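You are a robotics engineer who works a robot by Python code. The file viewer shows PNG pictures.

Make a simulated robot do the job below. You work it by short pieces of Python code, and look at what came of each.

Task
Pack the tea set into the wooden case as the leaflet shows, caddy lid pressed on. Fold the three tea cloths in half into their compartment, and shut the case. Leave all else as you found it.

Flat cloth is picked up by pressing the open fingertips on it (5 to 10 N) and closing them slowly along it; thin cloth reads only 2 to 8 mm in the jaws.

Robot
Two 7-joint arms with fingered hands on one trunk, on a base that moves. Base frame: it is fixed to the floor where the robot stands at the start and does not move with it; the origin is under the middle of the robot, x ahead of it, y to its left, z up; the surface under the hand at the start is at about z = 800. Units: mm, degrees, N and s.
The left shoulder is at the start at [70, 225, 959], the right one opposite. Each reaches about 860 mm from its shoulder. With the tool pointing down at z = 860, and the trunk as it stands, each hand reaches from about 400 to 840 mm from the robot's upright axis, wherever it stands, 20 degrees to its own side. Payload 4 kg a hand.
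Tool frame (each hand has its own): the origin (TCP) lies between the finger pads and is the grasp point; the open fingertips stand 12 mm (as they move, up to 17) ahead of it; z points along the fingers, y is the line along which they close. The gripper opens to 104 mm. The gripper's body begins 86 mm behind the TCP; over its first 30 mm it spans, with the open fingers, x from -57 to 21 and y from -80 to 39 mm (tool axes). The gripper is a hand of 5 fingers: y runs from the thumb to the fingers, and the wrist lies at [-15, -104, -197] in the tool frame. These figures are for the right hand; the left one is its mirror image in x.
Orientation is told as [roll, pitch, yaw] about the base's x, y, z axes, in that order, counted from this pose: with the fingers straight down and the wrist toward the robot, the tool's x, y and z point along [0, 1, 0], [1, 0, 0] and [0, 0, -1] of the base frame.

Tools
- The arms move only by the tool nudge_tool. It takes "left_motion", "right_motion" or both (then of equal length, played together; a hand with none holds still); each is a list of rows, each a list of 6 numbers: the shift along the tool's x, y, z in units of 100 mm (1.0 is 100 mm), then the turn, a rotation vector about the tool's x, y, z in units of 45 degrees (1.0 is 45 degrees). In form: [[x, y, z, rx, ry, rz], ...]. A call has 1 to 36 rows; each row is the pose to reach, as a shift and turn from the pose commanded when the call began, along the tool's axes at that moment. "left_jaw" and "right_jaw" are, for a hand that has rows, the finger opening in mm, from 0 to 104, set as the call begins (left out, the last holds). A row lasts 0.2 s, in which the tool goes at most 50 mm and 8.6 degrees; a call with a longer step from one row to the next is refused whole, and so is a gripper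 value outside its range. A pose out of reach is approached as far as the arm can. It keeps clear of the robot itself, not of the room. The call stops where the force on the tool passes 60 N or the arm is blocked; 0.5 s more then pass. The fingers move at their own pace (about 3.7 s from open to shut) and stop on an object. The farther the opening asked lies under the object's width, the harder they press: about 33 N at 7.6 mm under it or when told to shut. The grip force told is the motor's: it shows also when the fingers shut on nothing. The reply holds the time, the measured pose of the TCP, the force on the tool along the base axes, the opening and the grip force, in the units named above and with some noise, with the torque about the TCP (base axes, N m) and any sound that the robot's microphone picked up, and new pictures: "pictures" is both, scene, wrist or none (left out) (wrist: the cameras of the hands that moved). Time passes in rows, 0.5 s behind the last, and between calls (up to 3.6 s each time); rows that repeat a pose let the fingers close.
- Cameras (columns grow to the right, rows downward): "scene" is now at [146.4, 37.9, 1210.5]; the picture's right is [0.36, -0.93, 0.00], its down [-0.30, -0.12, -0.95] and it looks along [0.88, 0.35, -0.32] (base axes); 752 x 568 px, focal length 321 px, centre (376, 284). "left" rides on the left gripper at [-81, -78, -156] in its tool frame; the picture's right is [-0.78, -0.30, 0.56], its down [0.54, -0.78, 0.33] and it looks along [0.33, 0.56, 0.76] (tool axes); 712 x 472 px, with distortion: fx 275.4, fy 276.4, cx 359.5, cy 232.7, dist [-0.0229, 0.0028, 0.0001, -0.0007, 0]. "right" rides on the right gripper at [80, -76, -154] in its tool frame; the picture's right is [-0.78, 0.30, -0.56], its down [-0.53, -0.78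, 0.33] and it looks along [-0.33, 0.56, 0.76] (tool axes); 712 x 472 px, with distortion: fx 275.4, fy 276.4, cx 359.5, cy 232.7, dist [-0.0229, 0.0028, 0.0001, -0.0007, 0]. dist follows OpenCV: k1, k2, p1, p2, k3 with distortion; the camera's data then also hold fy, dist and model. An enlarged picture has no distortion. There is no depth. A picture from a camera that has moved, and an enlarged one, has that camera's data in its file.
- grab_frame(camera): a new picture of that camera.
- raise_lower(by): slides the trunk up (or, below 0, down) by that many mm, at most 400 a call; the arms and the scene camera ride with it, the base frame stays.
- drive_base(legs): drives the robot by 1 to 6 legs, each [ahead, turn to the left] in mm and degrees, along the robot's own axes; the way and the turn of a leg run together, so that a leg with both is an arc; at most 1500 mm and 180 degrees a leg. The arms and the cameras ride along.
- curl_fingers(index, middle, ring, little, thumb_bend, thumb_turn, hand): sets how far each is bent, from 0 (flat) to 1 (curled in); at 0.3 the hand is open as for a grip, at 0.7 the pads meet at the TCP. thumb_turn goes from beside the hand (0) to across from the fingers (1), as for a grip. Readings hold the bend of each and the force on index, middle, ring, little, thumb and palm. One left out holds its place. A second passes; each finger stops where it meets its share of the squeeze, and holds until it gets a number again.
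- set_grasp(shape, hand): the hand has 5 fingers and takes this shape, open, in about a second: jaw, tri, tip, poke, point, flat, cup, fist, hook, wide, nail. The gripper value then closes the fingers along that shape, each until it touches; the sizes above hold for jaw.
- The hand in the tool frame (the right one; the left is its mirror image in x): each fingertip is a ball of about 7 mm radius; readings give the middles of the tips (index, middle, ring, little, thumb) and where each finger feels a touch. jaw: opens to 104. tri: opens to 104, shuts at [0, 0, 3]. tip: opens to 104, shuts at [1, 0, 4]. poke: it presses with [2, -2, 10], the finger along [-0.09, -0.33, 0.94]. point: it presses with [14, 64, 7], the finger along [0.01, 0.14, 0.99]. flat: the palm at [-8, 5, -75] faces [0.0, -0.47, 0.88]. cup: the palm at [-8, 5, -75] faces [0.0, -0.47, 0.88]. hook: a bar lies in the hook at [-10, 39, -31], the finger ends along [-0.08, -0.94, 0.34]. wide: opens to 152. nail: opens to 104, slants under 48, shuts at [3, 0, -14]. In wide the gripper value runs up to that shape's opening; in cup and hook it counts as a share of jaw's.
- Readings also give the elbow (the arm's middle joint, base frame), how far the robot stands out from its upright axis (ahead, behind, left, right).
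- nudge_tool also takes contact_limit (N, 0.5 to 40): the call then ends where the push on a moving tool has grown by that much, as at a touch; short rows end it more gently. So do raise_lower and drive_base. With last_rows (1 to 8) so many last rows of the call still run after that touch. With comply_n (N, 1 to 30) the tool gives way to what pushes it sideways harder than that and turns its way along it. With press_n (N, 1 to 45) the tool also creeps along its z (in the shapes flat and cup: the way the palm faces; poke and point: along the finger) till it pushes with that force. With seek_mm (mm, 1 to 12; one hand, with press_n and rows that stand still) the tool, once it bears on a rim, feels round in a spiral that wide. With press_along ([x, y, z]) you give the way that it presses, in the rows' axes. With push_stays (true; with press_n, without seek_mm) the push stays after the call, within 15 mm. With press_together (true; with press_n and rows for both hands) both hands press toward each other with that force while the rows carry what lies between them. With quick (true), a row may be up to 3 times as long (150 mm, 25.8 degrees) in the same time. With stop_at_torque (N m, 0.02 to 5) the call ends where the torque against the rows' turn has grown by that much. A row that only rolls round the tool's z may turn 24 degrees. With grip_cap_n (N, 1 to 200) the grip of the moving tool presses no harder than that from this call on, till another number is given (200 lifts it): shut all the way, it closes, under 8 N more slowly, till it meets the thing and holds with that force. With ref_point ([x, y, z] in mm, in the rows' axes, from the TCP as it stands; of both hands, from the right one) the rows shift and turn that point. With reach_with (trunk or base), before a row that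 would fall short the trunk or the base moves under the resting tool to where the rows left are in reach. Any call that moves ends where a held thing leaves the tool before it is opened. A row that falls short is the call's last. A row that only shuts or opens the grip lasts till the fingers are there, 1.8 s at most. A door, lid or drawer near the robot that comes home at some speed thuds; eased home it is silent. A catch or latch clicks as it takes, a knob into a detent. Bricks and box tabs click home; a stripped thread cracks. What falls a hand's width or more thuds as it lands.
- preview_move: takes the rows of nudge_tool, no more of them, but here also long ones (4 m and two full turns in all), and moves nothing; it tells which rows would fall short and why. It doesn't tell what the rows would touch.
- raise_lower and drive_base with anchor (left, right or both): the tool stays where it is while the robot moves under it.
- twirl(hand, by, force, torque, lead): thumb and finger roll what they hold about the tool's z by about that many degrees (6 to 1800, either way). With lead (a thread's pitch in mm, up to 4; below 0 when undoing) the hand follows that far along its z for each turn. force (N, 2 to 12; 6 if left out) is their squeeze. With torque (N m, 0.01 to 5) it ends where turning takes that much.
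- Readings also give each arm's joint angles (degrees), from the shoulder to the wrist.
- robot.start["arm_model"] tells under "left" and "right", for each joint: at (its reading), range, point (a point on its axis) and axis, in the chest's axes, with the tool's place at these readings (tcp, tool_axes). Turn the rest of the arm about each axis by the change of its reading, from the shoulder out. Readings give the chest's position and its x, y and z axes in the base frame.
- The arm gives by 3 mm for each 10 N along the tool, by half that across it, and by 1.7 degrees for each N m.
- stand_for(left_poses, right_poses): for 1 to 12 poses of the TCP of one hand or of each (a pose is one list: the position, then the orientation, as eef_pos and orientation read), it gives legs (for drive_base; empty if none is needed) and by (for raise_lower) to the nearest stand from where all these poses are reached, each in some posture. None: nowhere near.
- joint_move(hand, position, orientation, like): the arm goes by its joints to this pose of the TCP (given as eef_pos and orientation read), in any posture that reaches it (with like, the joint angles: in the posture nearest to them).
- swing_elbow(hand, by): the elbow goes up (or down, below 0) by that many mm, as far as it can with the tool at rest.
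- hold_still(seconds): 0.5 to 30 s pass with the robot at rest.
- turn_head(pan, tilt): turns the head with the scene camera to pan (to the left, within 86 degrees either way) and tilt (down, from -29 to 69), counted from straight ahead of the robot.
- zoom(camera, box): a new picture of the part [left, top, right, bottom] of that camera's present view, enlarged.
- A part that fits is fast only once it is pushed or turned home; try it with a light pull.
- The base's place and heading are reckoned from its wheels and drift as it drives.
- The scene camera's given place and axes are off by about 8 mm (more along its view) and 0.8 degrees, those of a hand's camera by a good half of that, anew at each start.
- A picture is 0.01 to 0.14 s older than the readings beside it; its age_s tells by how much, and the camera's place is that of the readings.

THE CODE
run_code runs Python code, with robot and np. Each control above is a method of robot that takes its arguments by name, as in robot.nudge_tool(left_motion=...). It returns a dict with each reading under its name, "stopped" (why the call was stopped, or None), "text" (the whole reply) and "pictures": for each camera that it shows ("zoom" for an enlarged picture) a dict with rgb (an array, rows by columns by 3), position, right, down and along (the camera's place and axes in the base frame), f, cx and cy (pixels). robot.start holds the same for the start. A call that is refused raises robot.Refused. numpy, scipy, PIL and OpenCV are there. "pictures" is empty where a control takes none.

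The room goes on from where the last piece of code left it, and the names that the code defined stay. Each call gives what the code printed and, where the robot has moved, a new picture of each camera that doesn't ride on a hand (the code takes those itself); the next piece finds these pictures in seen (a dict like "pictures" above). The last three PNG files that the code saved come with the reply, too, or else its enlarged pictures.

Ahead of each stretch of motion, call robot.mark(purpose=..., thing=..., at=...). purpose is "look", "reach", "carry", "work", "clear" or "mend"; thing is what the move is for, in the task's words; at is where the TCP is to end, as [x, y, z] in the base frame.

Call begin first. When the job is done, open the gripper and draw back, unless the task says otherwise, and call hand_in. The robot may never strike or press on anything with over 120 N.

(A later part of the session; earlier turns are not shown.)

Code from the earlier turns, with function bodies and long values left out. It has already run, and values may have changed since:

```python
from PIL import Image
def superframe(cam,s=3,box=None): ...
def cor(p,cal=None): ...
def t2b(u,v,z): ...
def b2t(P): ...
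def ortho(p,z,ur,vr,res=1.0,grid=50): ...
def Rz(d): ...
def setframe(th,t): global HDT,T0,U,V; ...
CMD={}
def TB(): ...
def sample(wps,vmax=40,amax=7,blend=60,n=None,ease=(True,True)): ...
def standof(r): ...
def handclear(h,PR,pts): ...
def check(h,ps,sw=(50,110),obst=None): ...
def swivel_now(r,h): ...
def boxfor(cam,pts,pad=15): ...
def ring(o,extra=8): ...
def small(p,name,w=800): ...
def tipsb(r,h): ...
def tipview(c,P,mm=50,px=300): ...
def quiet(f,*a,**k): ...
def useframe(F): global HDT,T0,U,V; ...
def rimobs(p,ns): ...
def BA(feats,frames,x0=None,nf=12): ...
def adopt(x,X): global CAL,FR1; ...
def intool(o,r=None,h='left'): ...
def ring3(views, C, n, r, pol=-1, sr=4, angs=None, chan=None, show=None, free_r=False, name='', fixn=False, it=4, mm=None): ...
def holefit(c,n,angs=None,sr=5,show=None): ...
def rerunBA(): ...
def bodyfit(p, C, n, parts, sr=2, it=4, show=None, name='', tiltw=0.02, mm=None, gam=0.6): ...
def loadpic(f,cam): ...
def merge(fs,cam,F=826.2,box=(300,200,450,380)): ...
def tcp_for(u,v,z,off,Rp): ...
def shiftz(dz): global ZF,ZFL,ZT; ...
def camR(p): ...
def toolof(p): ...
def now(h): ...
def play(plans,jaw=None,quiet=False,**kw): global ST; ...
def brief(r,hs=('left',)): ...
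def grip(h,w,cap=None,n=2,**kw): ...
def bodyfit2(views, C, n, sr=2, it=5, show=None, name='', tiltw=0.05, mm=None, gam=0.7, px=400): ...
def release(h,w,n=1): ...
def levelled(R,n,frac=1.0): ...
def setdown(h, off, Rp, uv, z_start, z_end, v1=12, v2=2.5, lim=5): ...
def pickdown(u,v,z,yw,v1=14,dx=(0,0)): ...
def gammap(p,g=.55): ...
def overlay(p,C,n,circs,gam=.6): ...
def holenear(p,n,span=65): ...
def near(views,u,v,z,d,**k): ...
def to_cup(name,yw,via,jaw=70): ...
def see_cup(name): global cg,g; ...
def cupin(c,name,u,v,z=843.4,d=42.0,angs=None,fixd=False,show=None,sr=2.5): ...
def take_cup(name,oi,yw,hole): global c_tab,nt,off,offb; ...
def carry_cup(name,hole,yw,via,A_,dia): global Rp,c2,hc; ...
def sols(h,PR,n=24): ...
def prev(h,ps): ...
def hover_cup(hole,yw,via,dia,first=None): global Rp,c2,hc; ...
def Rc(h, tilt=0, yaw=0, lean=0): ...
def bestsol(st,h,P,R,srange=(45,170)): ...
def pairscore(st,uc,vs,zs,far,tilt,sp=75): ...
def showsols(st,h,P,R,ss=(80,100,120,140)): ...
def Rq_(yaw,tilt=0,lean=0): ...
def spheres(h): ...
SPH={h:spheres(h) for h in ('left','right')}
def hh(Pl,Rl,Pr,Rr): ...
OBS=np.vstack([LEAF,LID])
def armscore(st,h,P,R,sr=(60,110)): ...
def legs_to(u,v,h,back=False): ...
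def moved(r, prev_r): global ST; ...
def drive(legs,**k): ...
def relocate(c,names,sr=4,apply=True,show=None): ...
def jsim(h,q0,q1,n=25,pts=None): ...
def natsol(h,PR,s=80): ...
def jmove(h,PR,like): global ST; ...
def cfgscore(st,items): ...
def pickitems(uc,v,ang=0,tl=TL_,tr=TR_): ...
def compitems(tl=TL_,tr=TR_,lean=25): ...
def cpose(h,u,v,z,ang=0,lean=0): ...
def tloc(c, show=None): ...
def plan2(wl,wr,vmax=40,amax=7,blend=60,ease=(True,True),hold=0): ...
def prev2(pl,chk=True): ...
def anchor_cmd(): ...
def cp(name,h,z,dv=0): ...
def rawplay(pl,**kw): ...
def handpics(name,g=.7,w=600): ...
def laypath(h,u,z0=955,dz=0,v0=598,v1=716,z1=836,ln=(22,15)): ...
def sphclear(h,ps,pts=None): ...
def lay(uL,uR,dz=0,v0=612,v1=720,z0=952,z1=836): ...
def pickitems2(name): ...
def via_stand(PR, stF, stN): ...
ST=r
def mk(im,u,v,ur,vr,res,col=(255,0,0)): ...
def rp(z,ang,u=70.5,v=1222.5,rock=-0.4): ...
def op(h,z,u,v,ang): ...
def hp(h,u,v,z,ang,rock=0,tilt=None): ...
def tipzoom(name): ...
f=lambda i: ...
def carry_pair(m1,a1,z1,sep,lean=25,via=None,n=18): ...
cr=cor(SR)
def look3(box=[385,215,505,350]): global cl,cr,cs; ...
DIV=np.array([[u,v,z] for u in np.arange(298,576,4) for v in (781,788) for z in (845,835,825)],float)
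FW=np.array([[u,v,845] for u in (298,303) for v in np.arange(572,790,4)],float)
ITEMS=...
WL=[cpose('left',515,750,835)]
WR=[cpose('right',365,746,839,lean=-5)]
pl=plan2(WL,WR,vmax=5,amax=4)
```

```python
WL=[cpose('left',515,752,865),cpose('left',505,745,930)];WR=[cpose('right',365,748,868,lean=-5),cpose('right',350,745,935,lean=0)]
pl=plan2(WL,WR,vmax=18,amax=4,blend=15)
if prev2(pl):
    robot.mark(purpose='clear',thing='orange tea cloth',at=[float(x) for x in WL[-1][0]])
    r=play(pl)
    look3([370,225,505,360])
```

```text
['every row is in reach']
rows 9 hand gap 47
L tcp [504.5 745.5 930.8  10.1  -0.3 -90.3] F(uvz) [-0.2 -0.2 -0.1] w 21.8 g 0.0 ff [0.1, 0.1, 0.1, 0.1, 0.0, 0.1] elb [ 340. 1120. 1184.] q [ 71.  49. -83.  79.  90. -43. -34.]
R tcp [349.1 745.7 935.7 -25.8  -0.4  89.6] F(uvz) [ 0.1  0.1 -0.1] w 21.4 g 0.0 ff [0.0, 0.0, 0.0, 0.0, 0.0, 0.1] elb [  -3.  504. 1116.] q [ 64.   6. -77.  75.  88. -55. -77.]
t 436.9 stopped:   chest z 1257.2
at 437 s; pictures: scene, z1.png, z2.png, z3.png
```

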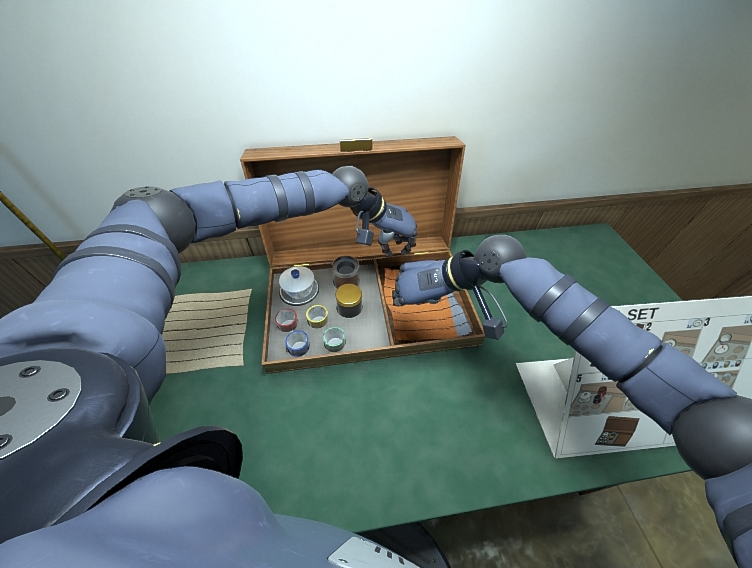

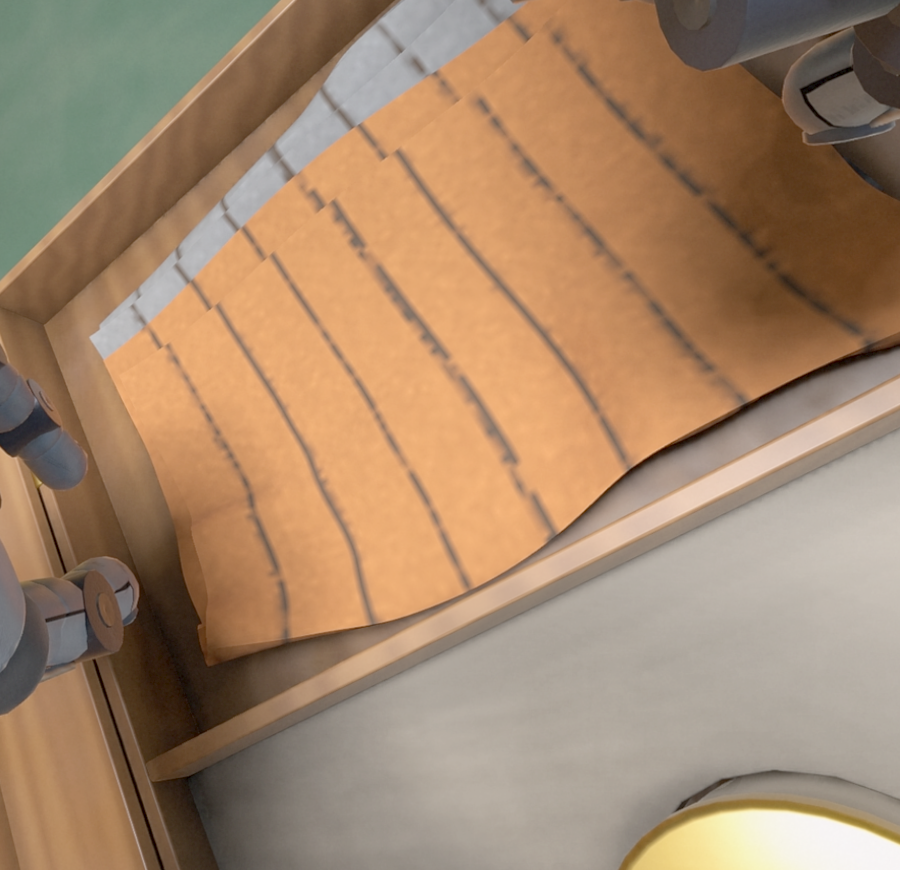

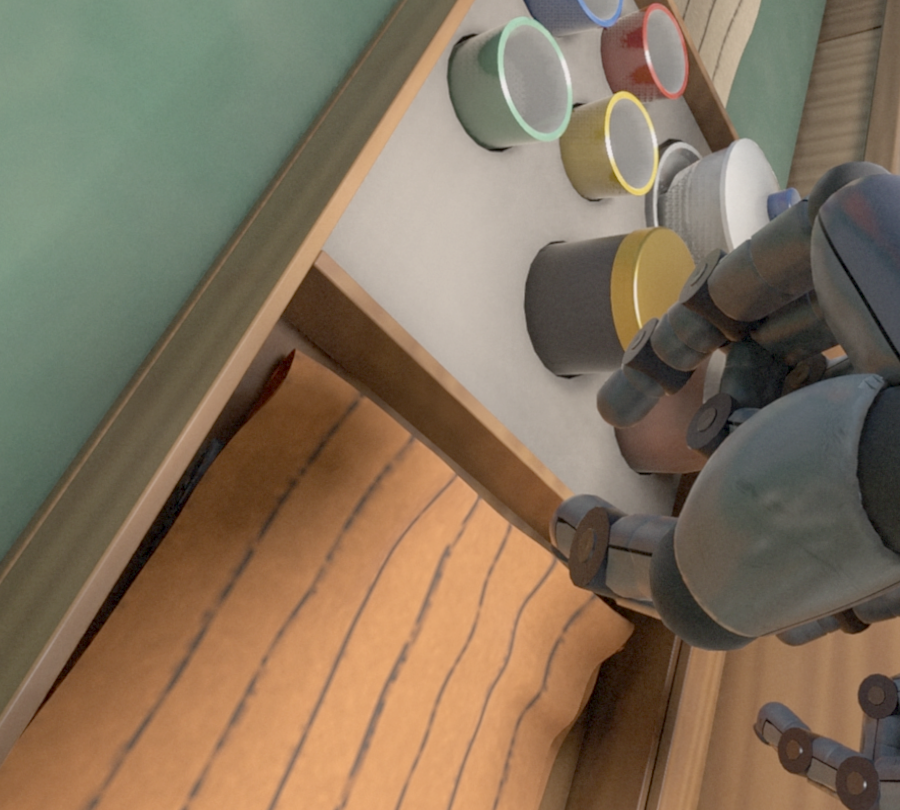

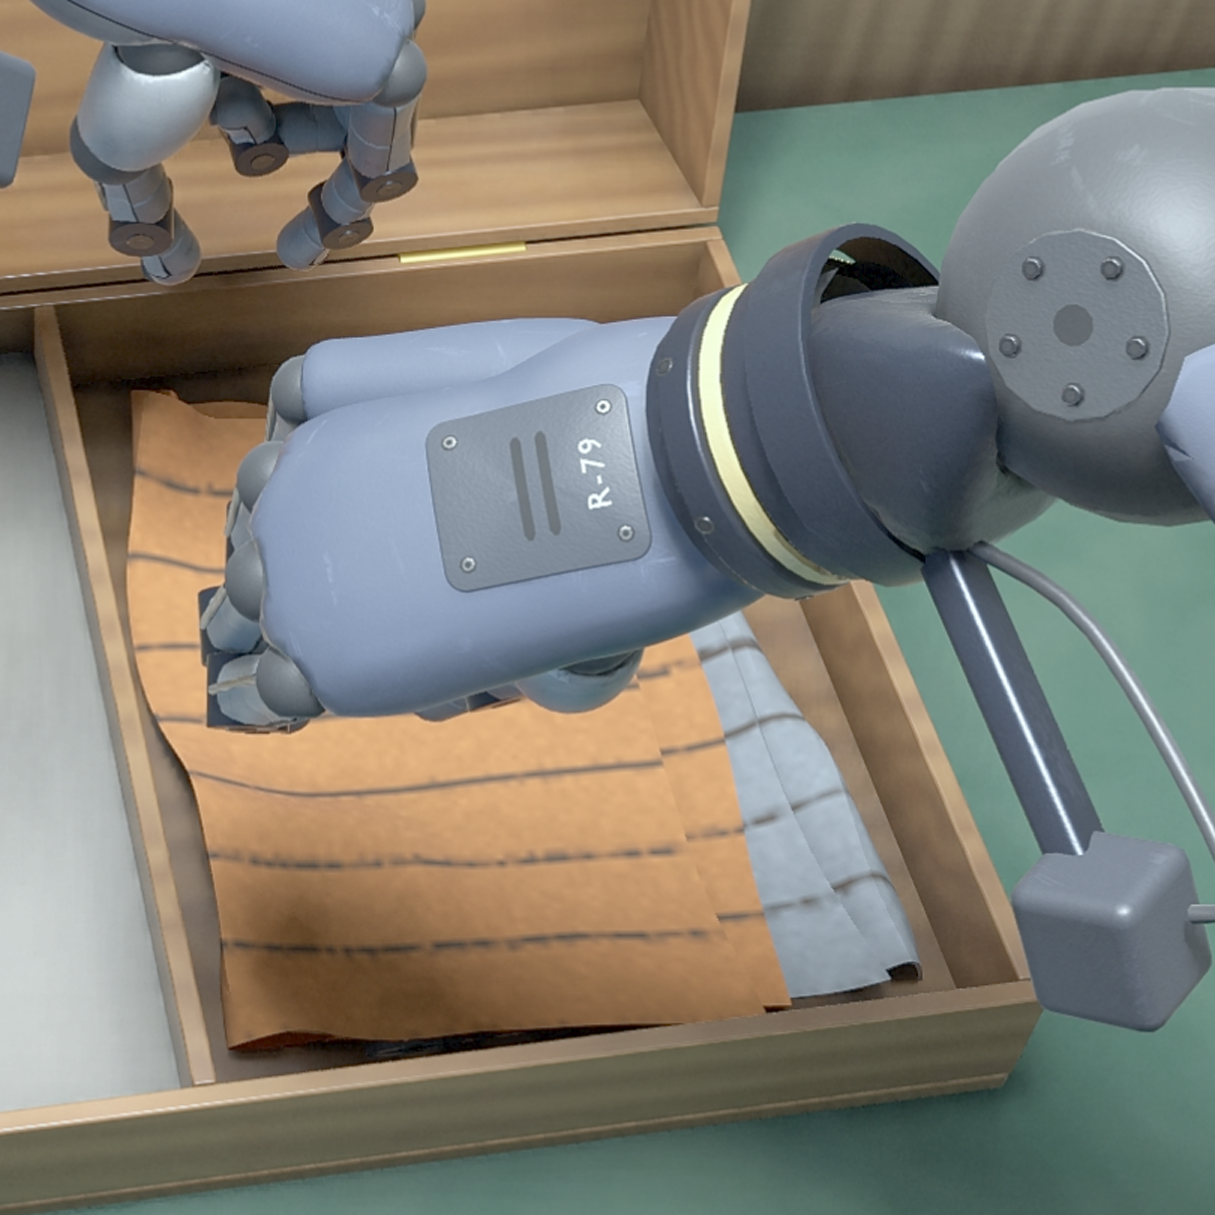

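```python
print(np.round(standof(ST),1))
def items_beige(tl=10,tr=26):
    out=[]
    for z in (811,1005):
        out.append(('left',(521,1272,z),Rq_(-90,tl,0)));out.append(('right',(358,1270,z),Rq_(90,tr,0)))
    return out
it=items_beige()
for v in (1100,1150,1200,1250,1290,1340):
    print(v,[(h,cfgscore((-162,v,h,1258),it)[0]) for h in (-30,-20,-10,0,10)])
print('orange ref',cfgscore((-327,1031,12.4,1258),[(h,(u,v,z),Rz(-3)@Rq_(y,t,0)) for z in (811,1005) for h,u,v,y,t in (('left',228,1215,-90,10),('right',72,1220,90,26))]))
```

```text
[-162.8  912.9  -35.6 1257.2]
1100 [(-30, [-9.0, -99.0]), (-20, [-9.0, -99.0]), (-10, [8.0, 283.0]), (0, [-9.0, -99.0]), (10, [-9.0, -99.0])]
1150 [(-30, [-9.0, -99.0]), (-20, [4.0, 283.0]), (-10, [14.0, 283.0]), (0, [-9.0, -99.0]), (10, [-9.0, -99.0])]
1200 [(-30, [0.0, 283.0]), (-20, [12.0, 283.0]), (-10, [14.0, 283.0]), (0, [-9.0, -99.0]), (10, [-9.0, -99.0])]
1250 [(-30, [6.0, 283.0]), (-20, [20.0, 283.0]), (-10, [11.0, 283.0]), (0, [-9.0, -99.0]), (10, [-9.0, -99.0])]
1290 [(-30, [12.0, 283.0]), (-20, [26.0, 283.0]), (-10, [8.0, 283.0]), (0, [-9.0, -99.0]), (10, [-9.0, -99.0])]
1340 [(-30, [19.0, 283.0]), (-20, [20.0, 283.0]), (-10, [2.0, 283.0]), (0, [-9.0, -99.0]), (10, [-9.0, -99.0])]
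orange ref ([25.0, 277.0], [29.0, 25.0, 45.0, 26.0])
at 437 s; pictures: none, as the robot has not moved
```

```python
it=[(h,(u,v,z),Rq_(y,t,0)) for z in (811,1070) for h,u,v,y,t in (('left',521,1272,-90,10),('right',358,1270,90,26))]
for v in (1180,1210,1240,1270):
    print(v,[(h,cfgscore((-165,v,h,1258),it)[1]) for h in (-21,-18,-15,-12)])
print(len(OBS),OBS.min(0),OBS.max(0))
```

```text
1180 [(-21, [30.0, 7.0, 38.0, 15.0]), (-18, [26.0, 11.0, 40.0, 19.0]), (-15, [21.0, 15.0, 42.0, 23.0]), (-12, [16.0, 19.0, 43.0, 27.0])]
1210 [(-21, [30.0, 12.0, 39.0, 20.0]), (-18, [25.0, 16.0, 41.0, 24.0]), (-15, [21.0, 20.0, 43.0, 27.0]), (-12, [16.0, 24.0, 43.0, 31.0])]
1240 [(-21, [29.0, 17.0, 41.0, 24.0]), (-18, [24.0, 21.0, 42.0, 28.0]), (-15, [19.0, 25.0, 43.0, 32.0]), (-12, [14.0, 29.0, 41.0, 36.0])]
1270 [(-21, [28.0, 21.0, 42.0, 29.0]), (-18, [23.0, 25.0, 43.0, 33.0]), (-15, [17.0, 29.0, 44.0, 37.0]), (-12, [12.0, 33.0, 39.0, 41.0])]
608 [ 32.  91. 804.] [ 686.8 1058.  1138. ]
at 437 s; pictures: none, as the robot has not moved
```

```python
stC=(-170,1230,-16)
u0,v0,h0,_=standof(ST);bk=320
u1,v1=u0-bk*np.cos(np.radians(h0)),v0-bk*np.sin(np.radians(h0))
h1=np.degrees(np.arctan2(stC[1]-v1,stC[0]-u1));d1=np.hypot(stC[1]-v1,stC[0]-u1)
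legs=[[-bk,0],[0,h1-h0],[d1,0],[0,stC[2]-h1]];print(np.round(legs,1))
stB2=(u0,v0,h0)
robot.mark(purpose='reach',thing='beige tea cloth',at=[float(x) for x in t2b(520,1272,930)])
r=drive(legs)
```

```text
[[-320.     0. ]
 [   0.    63. ]
 [ 284.6    0. ]
 [   0.   -43.3]]
L tcp [ 523.7 1288.4  930.8   10.    -0.3  -71.6] F(uvz) [-0.9 -0.3 -1.7] w 21.8 g 0.0 ff [0.0, 0.0, 0.0, 0.0, 0.0, 0.0] elb [ 248. 1590. 1183.] q [ 71.  49. -83.  79.  90. -43. -34.]
R tcp [ 375.8 1238.7  935.2  -25.8    0.   108.4] F(uvz) [-0.2  2.1  2.3] w 21.4 g 0.0 ff [0.0, 0.0, 0.0, 0.1, 0.0, 0.0] elb [ 121.  896. 1116.] q [ 64.   6. -77.  75.  87. -55. -76.]
t 445.9 stopped:   chest z 1257.2
[-162.  1231.9  -16.8 1257.2]
at 446 s; pictures: scene
```

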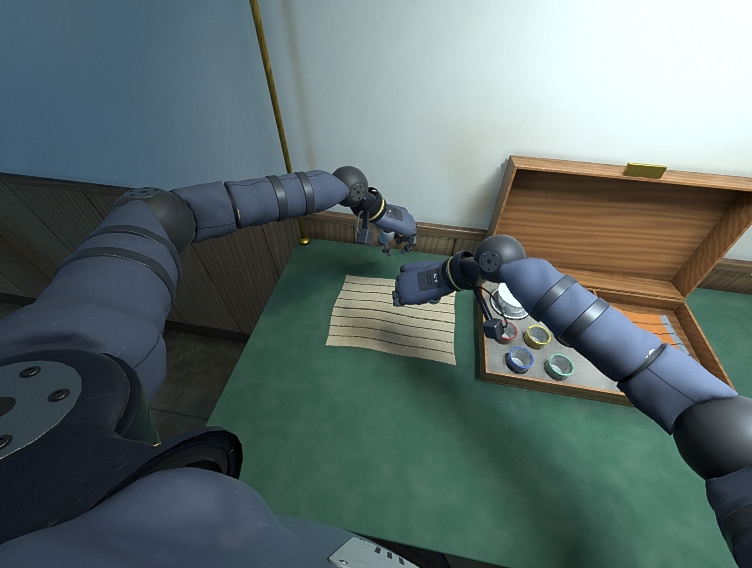

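```python
SS=superframe('scene',3,[300,140,752,440]); c=cor(SS)
try:
    th,t_=tloc(c); print(th,t_)
except Exception as e: print('tloc fail',e)
Image.fromarray(ortho(c,802,(280,600),(1040,1460),res=.35,grid=50)).save('o0.png')
```

```text
tloc 0.19 shift at case [0.9 2. ] n 3 res 0.5
0.18998147608076998 [3.5 0.6]
at 446 s; pictures: o0.png
```

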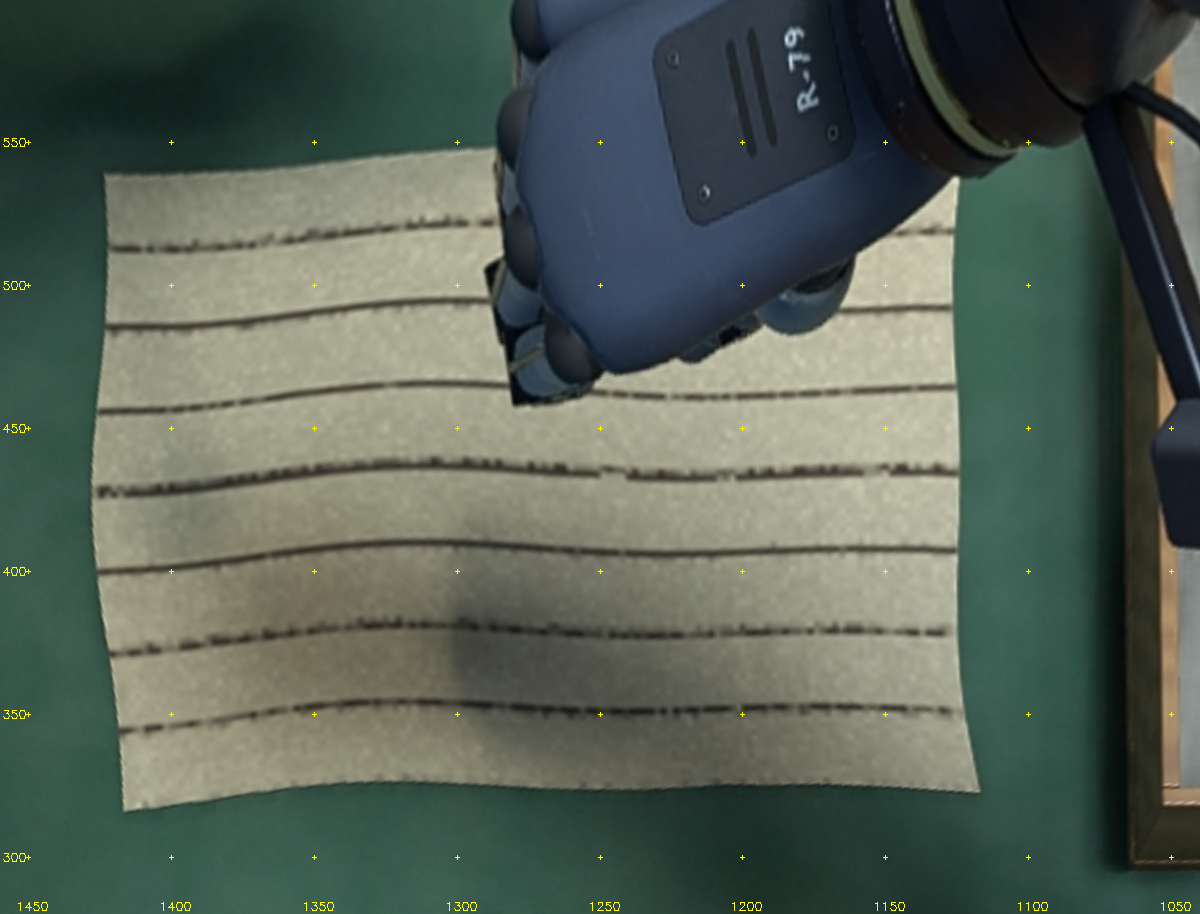

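```python
setframe(th,t_)
BL=(521,1272,0.0);BR=(353,1268,-2.0)
def bp(h,z,dz=0):
    u,v,a=BL if h=='left' else BR
    return hp(h,u,v,z,a,-0.3 if h=='left' else -0.1)
pl=plan2([bp('left',870),bp('left',822)],[bp('right',870),bp('right',822)],vmax=18,amax=4,blend=30)
for h,zf in (('left',809.2),('right',808.9)):
    pl[h]=pl[h][:-2]+[bp(h,z) for z in (821,816.5,813,810.5,zf,zf)]
print([round(b2t(p[0])[2]) for p in pl['right']],sphclear('right',pl['right']),sphclear('left',pl['left']))
if prev2(pl):
    robot.mark(purpose='reach',thing='beige tea cloth',at=[float(x) for x in bp('left',811)[0]])
    r=rawplay(pl,jaw={'left':64,'right':74},grip_cap_n=7.5)
    print(r.get('left_touch'),r.get('right_touch'))
    a=handpics('z0.png',w=750)
    okp=lambda h: r[h+'_force'][2]>2.5 and (r[h+'_finger forces'][0]<4.5) and (r[h+'_finger forces'][4]<6)
    if not r['stopped'] and okp('left') and okp('right'):
        robot.mark(purpose='work',thing='beige tea cloth',at=[float(x) for x in bp('left',811)[0]])
        r=rawplay({h:[pl[h][-1]]*2 for h in pl},jaw=26,grip_cap_n=7.5)
        print(r.get('left_touch'),r.get('right_touch'))
        a=handpics('z1.png',w=750);tipzoom('z2.png')
```

```text
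[931, 923, 910, 898, 887, 876, 860, 843, 831, 821, 816, 813, 810, 809, 809] 244 182
['every row is in reach']
rows 15 hand gap 48
L tcp [ 520.8 1271.2  812.1    9.9   -0.4  -90.4] F(uvz) [-1.6 -2.6  4.9] w 62.4 g 0.0 ff [0.0, 0.1, 0.1, 0.0, 0.8, 0.0] elb [ 253. 1526. 1115.] q [ 58.  36. -76.  54. 108. -47. -78.]
R tcp [ 352.2 1268.9  811.   -25.8    0.    87.8] F(uvz) [ 0.3 -1.5  5.1] w 74.2 g 0.1 ff [1.6, 0.0, 0.0, 0.0, 1.0, 0.0] elb [  89.  926. 1053.] q [ 52.   2. -86.  73.  55. -38. -43.]
t 449.0 stopped:   chest z 1257.3
[None, None, None, None, [-4.5, -45.1, 11.1]] [[2.9, 48.2, 11.2], None, None, None, [2.9, -50.7, 10.9]]
L tcp [ 521.1 1271.6  811.9   10.    -0.5  -90.4] F(uvz) [ 0.1 -1.8  3.6] w 16.8 g 1.3 ff [0.5, 0.0, 0.1, 0.0, 2.8, 0.0] elb [ 253. 1526. 1115.] q [ 58.  36. -76.  53. 108. -47. -79.]
R tcp [ 351.9 1269.   811.2  -25.8    0.    87.8] F(uvz) [-1.4  0.4  4.9] w 19.1 g 1.6 ff [2.0, 0.0, 0.1, 0.0, 1.7, 0.0] elb [  89.  926. 1053.] q [ 52.   2. -86.  73.  55. -38. -43.]
t 451.1 stopped:   chest z 1257.2
[[-3.1, 10.0, 10.6], None, None, None, [-3.5, -19.5, 10.5]] [[4.9, 10.5, 11.1], None, None, None, [3.0, -16.5, 11.3]]
at 451 s; pictures: scene, z0.png, z1.png, z2.png
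```

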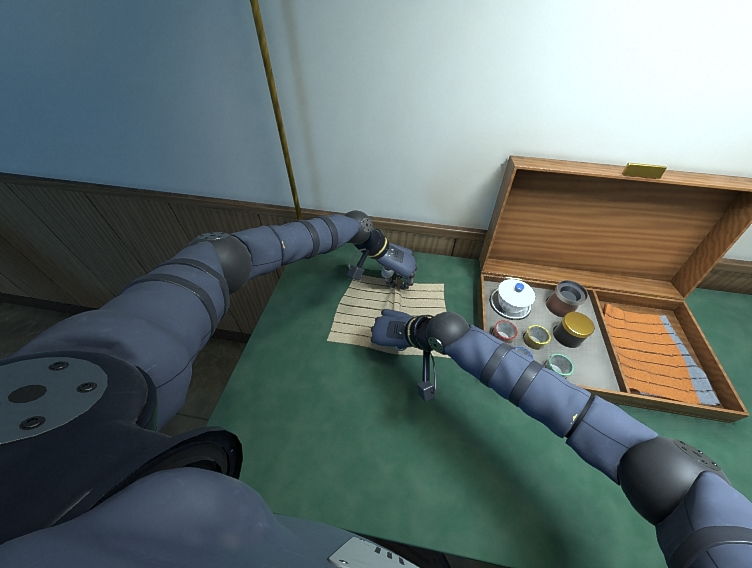

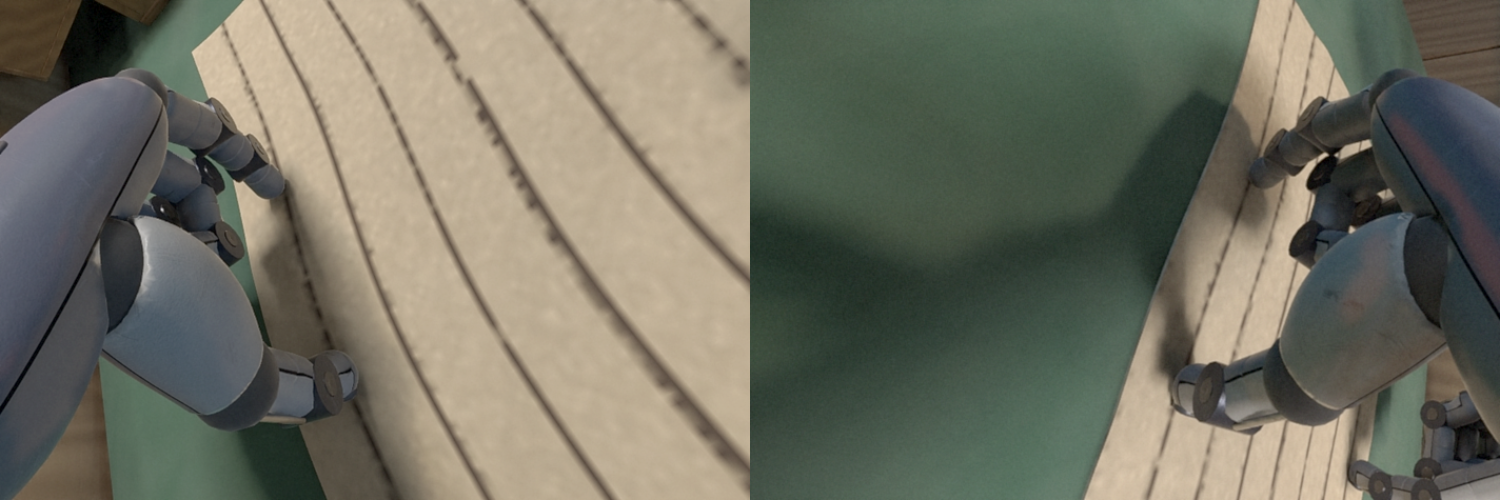

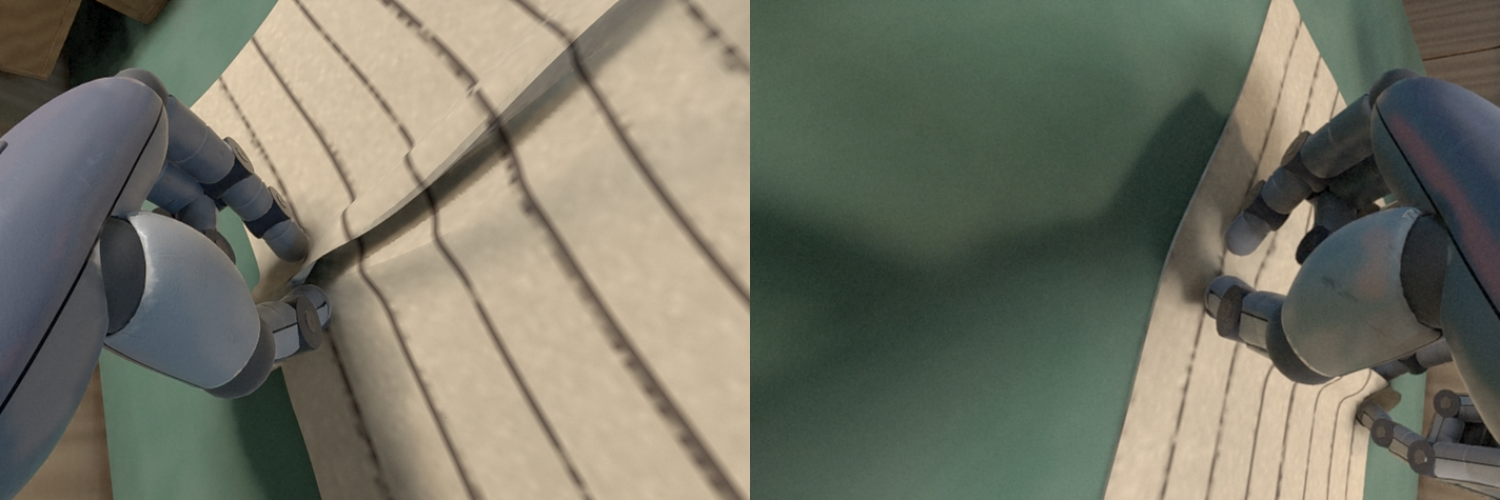

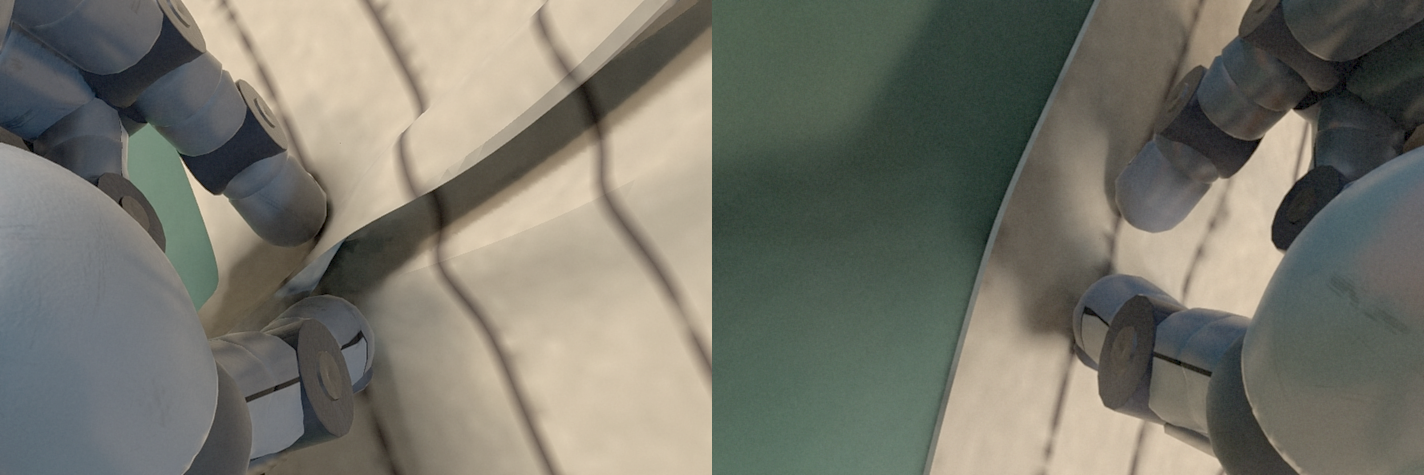

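```python
SS=superframe('scene',6,[320,255,470,375]);cs=cor(SS)
SL=superframe('left',3,[340,60,620,400]);cl=cor(SL)
Image.fromarray(ortho(cs,802,(300,580),(1100,1440),res=.3,grid=50)).save('o0.png')
Image.fromarray(gammap(SL,.8)['rgb']).save('z1.png')
```

```text
at 451 s; pictures: o0.png, z1.png
```

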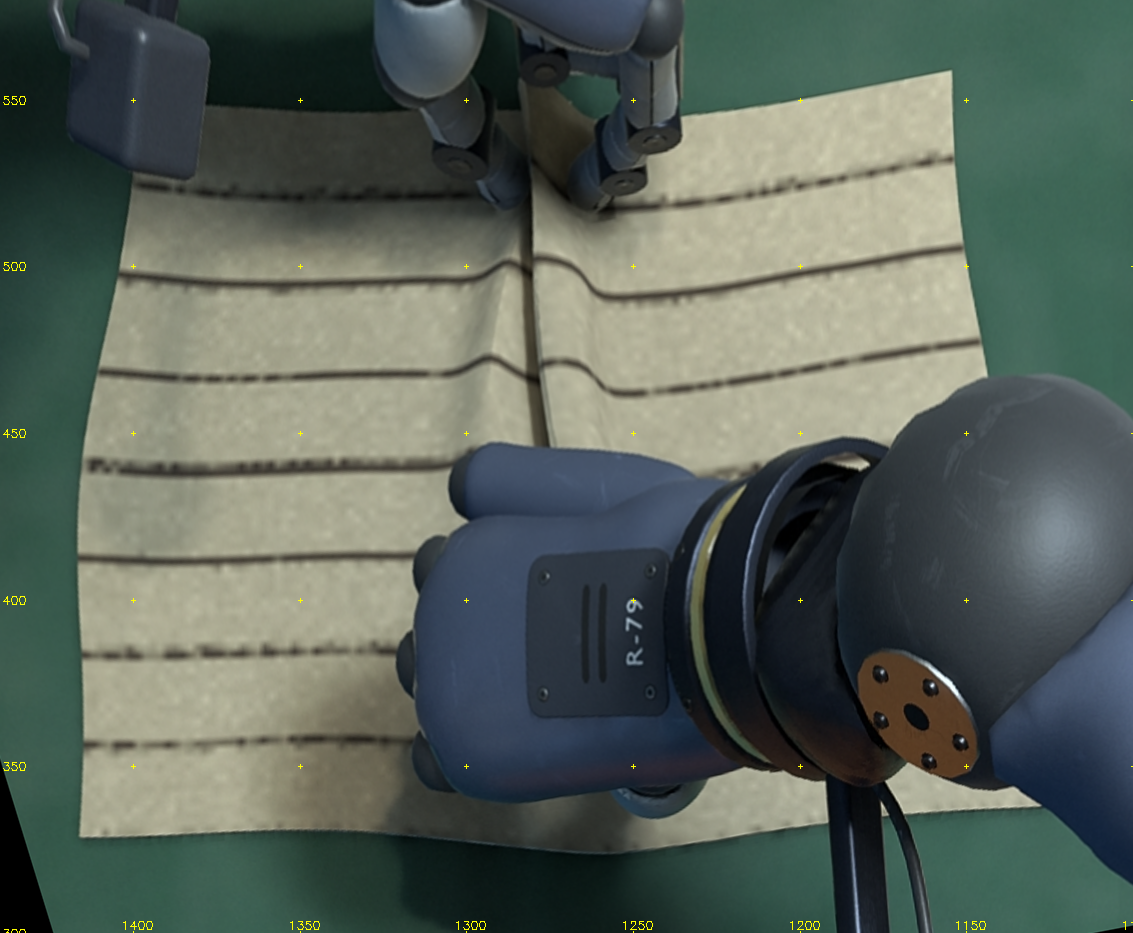

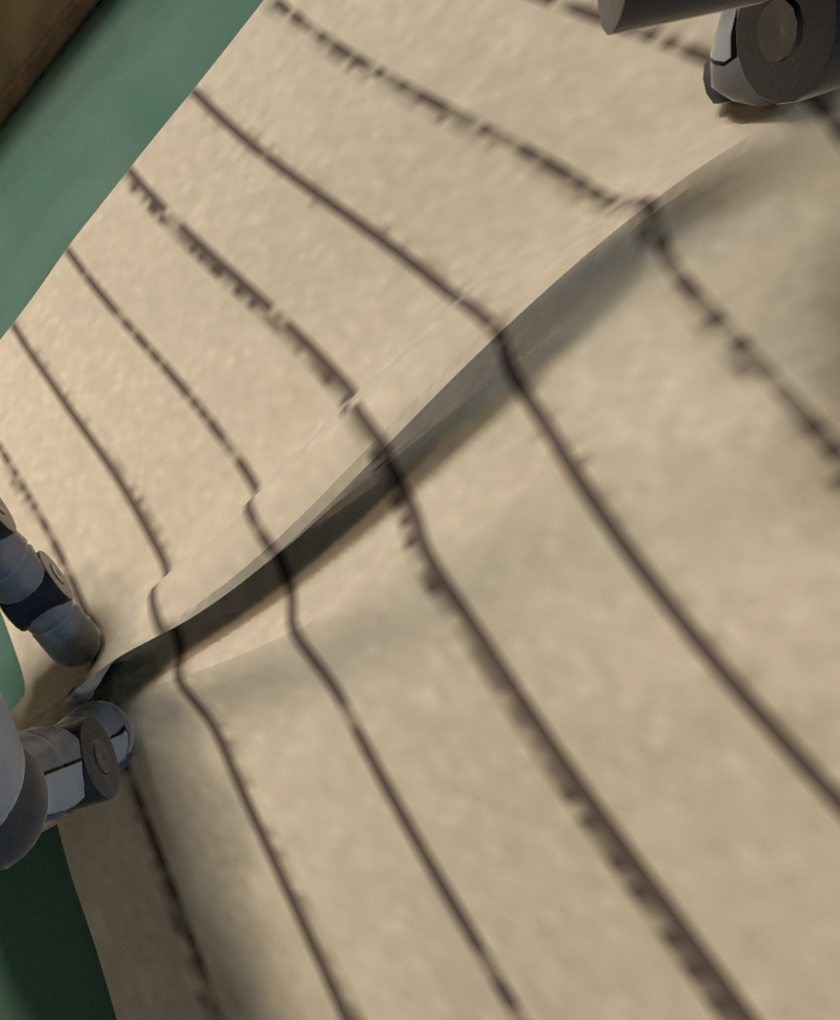

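```python
robot.mark(purpose='work',thing='beige tea cloth',at=[float(x) for x in bp('left',860)[0]])
zr=[813,820,828,836,842,846,848]
r=rawplay({'left':[CMD['left']]*7,'right':[bp('right',z) for z in zr]},jaw={'left':0,'right':44},grip_cap_n=7.5)
print(r['left_fingertips'][0],r['left_fingertips'][4])
tipzoom('z0.png')
```

```text
L tcp [ 521.9 1272.3  811.9   10.1   -0.6  -90.3] F(uvz) [ 0.4 -1.4  4.3] w 10.2 g 7.3 ff [0.1, 0.1, 0.0, 0.0, 1.1, 0.0] elb [ 252. 1527. 1115.] q [ 58.  36. -76.  54. 108. -46. -79.]
R tcp [ 352.2 1268.5  848.7  -25.7    0.1   87.8] F(uvz) [ 0.2 -0.6  0.8] w 42.6 g 0.1 ff [0.0, 0.1, 0.0, 0.0, 0.0, 0.1] elb [  98.  915. 1069.] q [ 55.   4. -85.  79.  55. -42. -39.]
t 452.9 stopped:   chest z 1257.8
[-3.4, 4.4, 2.5] [0.5, -11.5, 2.1]
at 453 s; pictures: scene, z0.png
```

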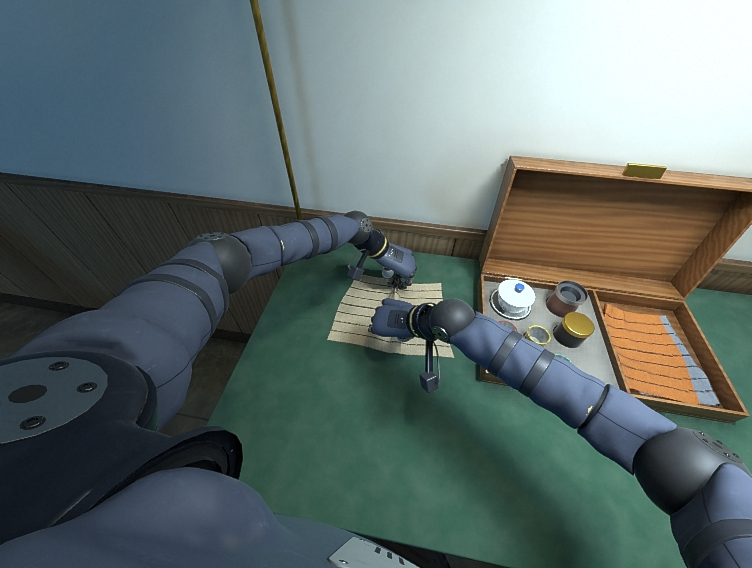

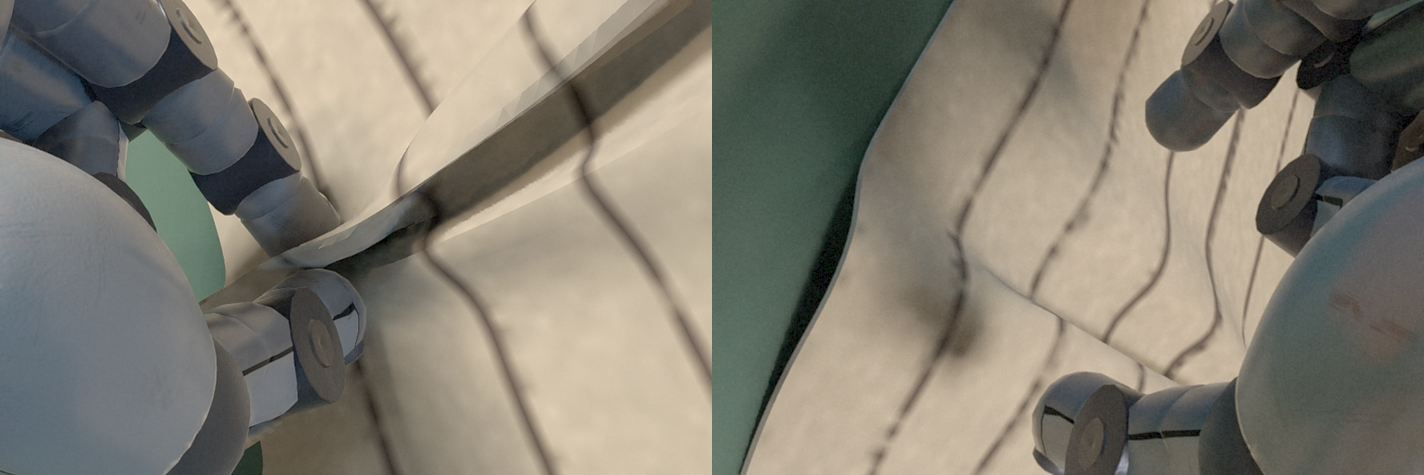

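```python
zs=[811.5,814,818,824,832,842,853,863,870,873]
L=[hp('left',521-8*(max(0,z-812)/61)**2,1272,z,0,-0.3) for z in zs]
print(hh(b2t(L[-1][0]),TB().T@L[-1][1],b2t(CMD['right'][0]),TB().T@CMD['right'][1]))
r=rawplay({'left':L},grip_cap_n=13)
print(r['left_fingertips'][0],r['left_fingertips'][4])
def ridgepics():
    global cl,cr,cs
    SL=superframe('left',4,[460,60,640,240]);cl=cor(SL)
    SR=superframe('right',4,[250,200,430,380]);cr=cor(SR)
    Image.fromarray(np.hstack([gammap(SL,.8)['rgb'],gammap(SR,.8)['rgb']])).save('z1.png')
    SS=superframe('scene',6,[320,255,470,375]);cs=cor(SS)
    Image.fromarray(ortho(cs,802,(300,580),(1100,1440),res=.3,grid=50)).save('o0.png')
ridgepics();tipzoom('z0.png')
```

```text
68.28287662600252
L tcp [ 512.8 1271.9  873.2   10.    -0.5  -90.4] F(uvz) [ 0.1 -0.6 -3.2] w 3.6 g 5.9 ff [0.0, 0.1, 0.1, 0.0, 0.0, 0.1] elb [ 252. 1559. 1144.] q [ 63.  42. -76.  66. 104. -49. -68.]
t 455.2 stopped:   chest z 1257.8
[-2.3, 3.6, 2.5] [0.3, -11.1, 2.0]
at 455 s; pictures: scene, z1.png, o0.png, z0.png
```

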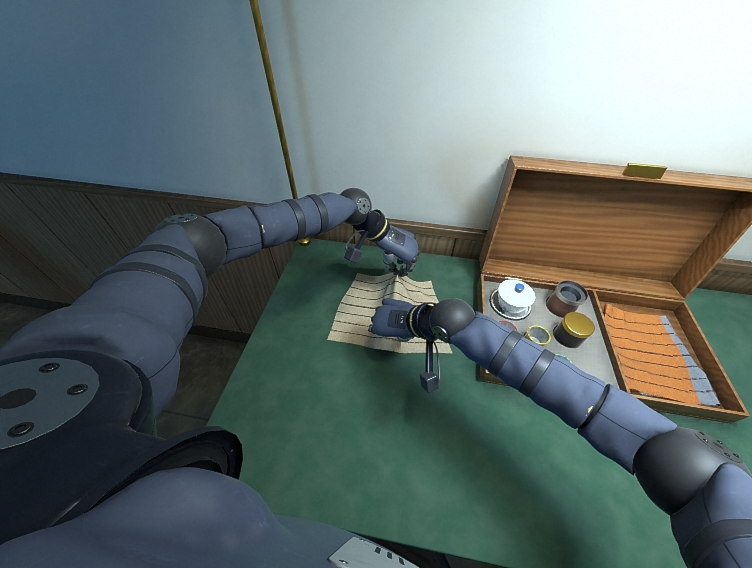

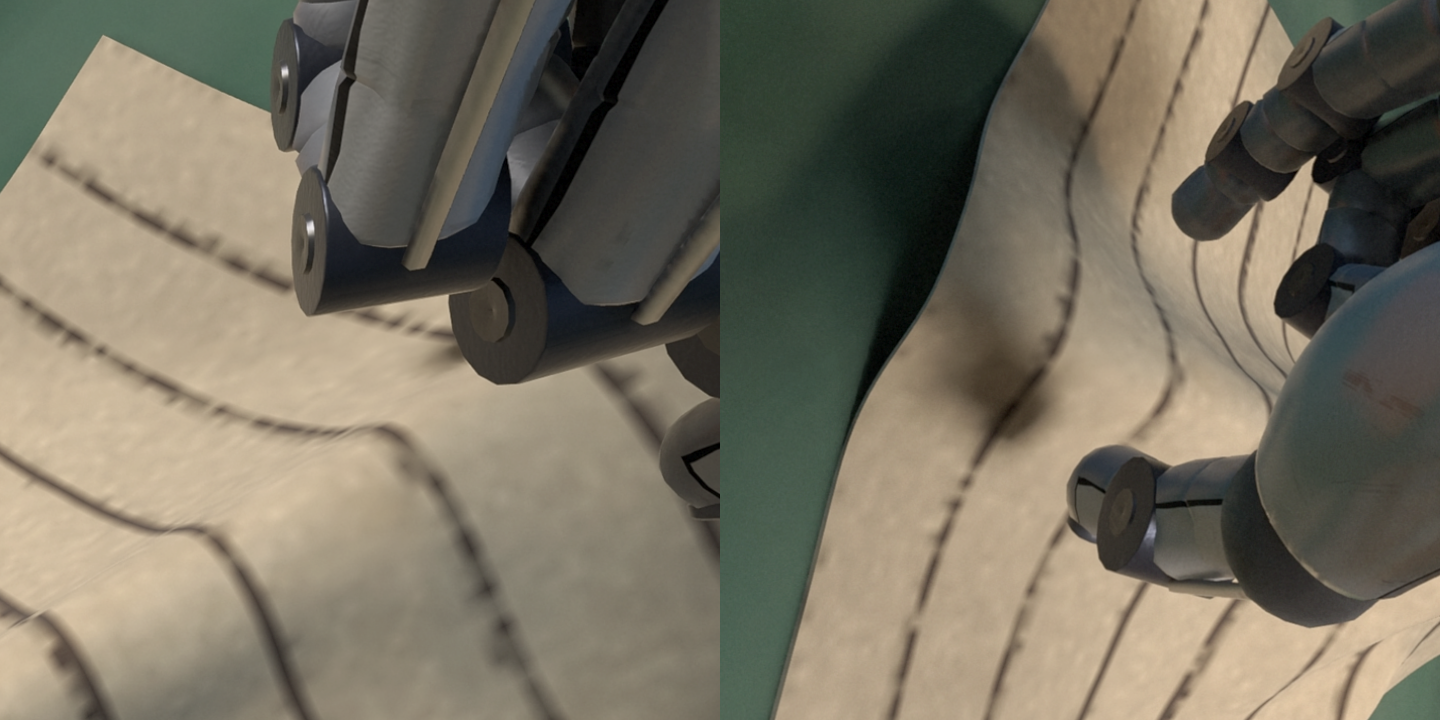

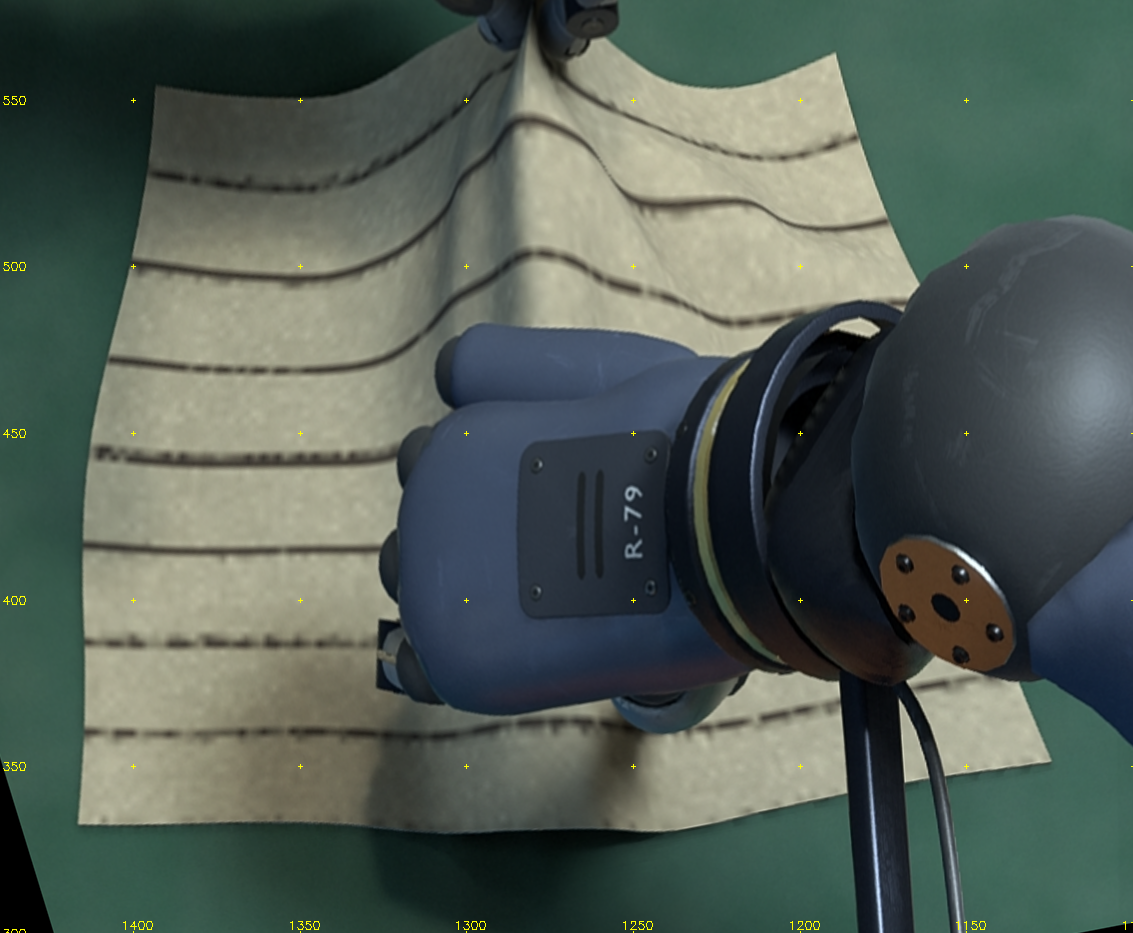

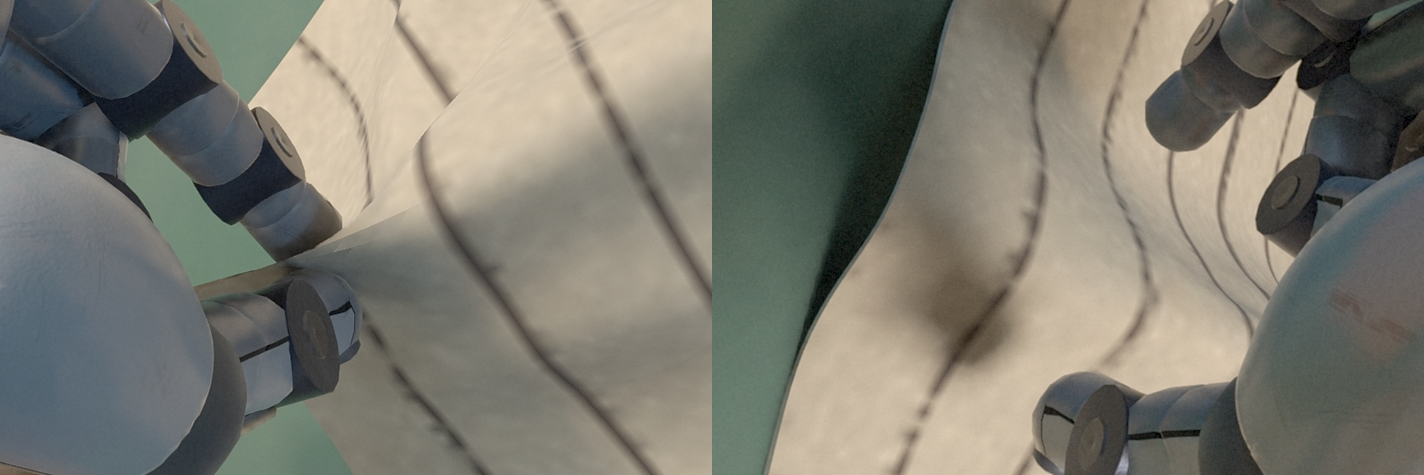

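```python
M=TB().T
for tl in (6,8,10,14):
    P,R=hp('right',359,1272,809.3,0,-0.3,tilt=tl)
    ps=sample([CMD['right'],(P,R)],18,4,10)
    print(tl,round(hh(b2t(CMD['left'][0]),M@CMD['left'][1],b2t(P),M@R)),cfgscore(standof(ST),[('right',b2t(P),M@R)]),end=' ');prev('right',ps)
```

```text
6 69 ([14.0, 223.0], [14.0]) ['every row is in reach']
8 73 ([15.0, 229.0], [15.0]) ['every row is in reach']
10 76 ([16.0, 235.0], [16.0]) ['every row is in reach']
14 83 ([17.0, 248.0], [17.0]) ['every row is in reach']
at 455 s; pictures: scene
```

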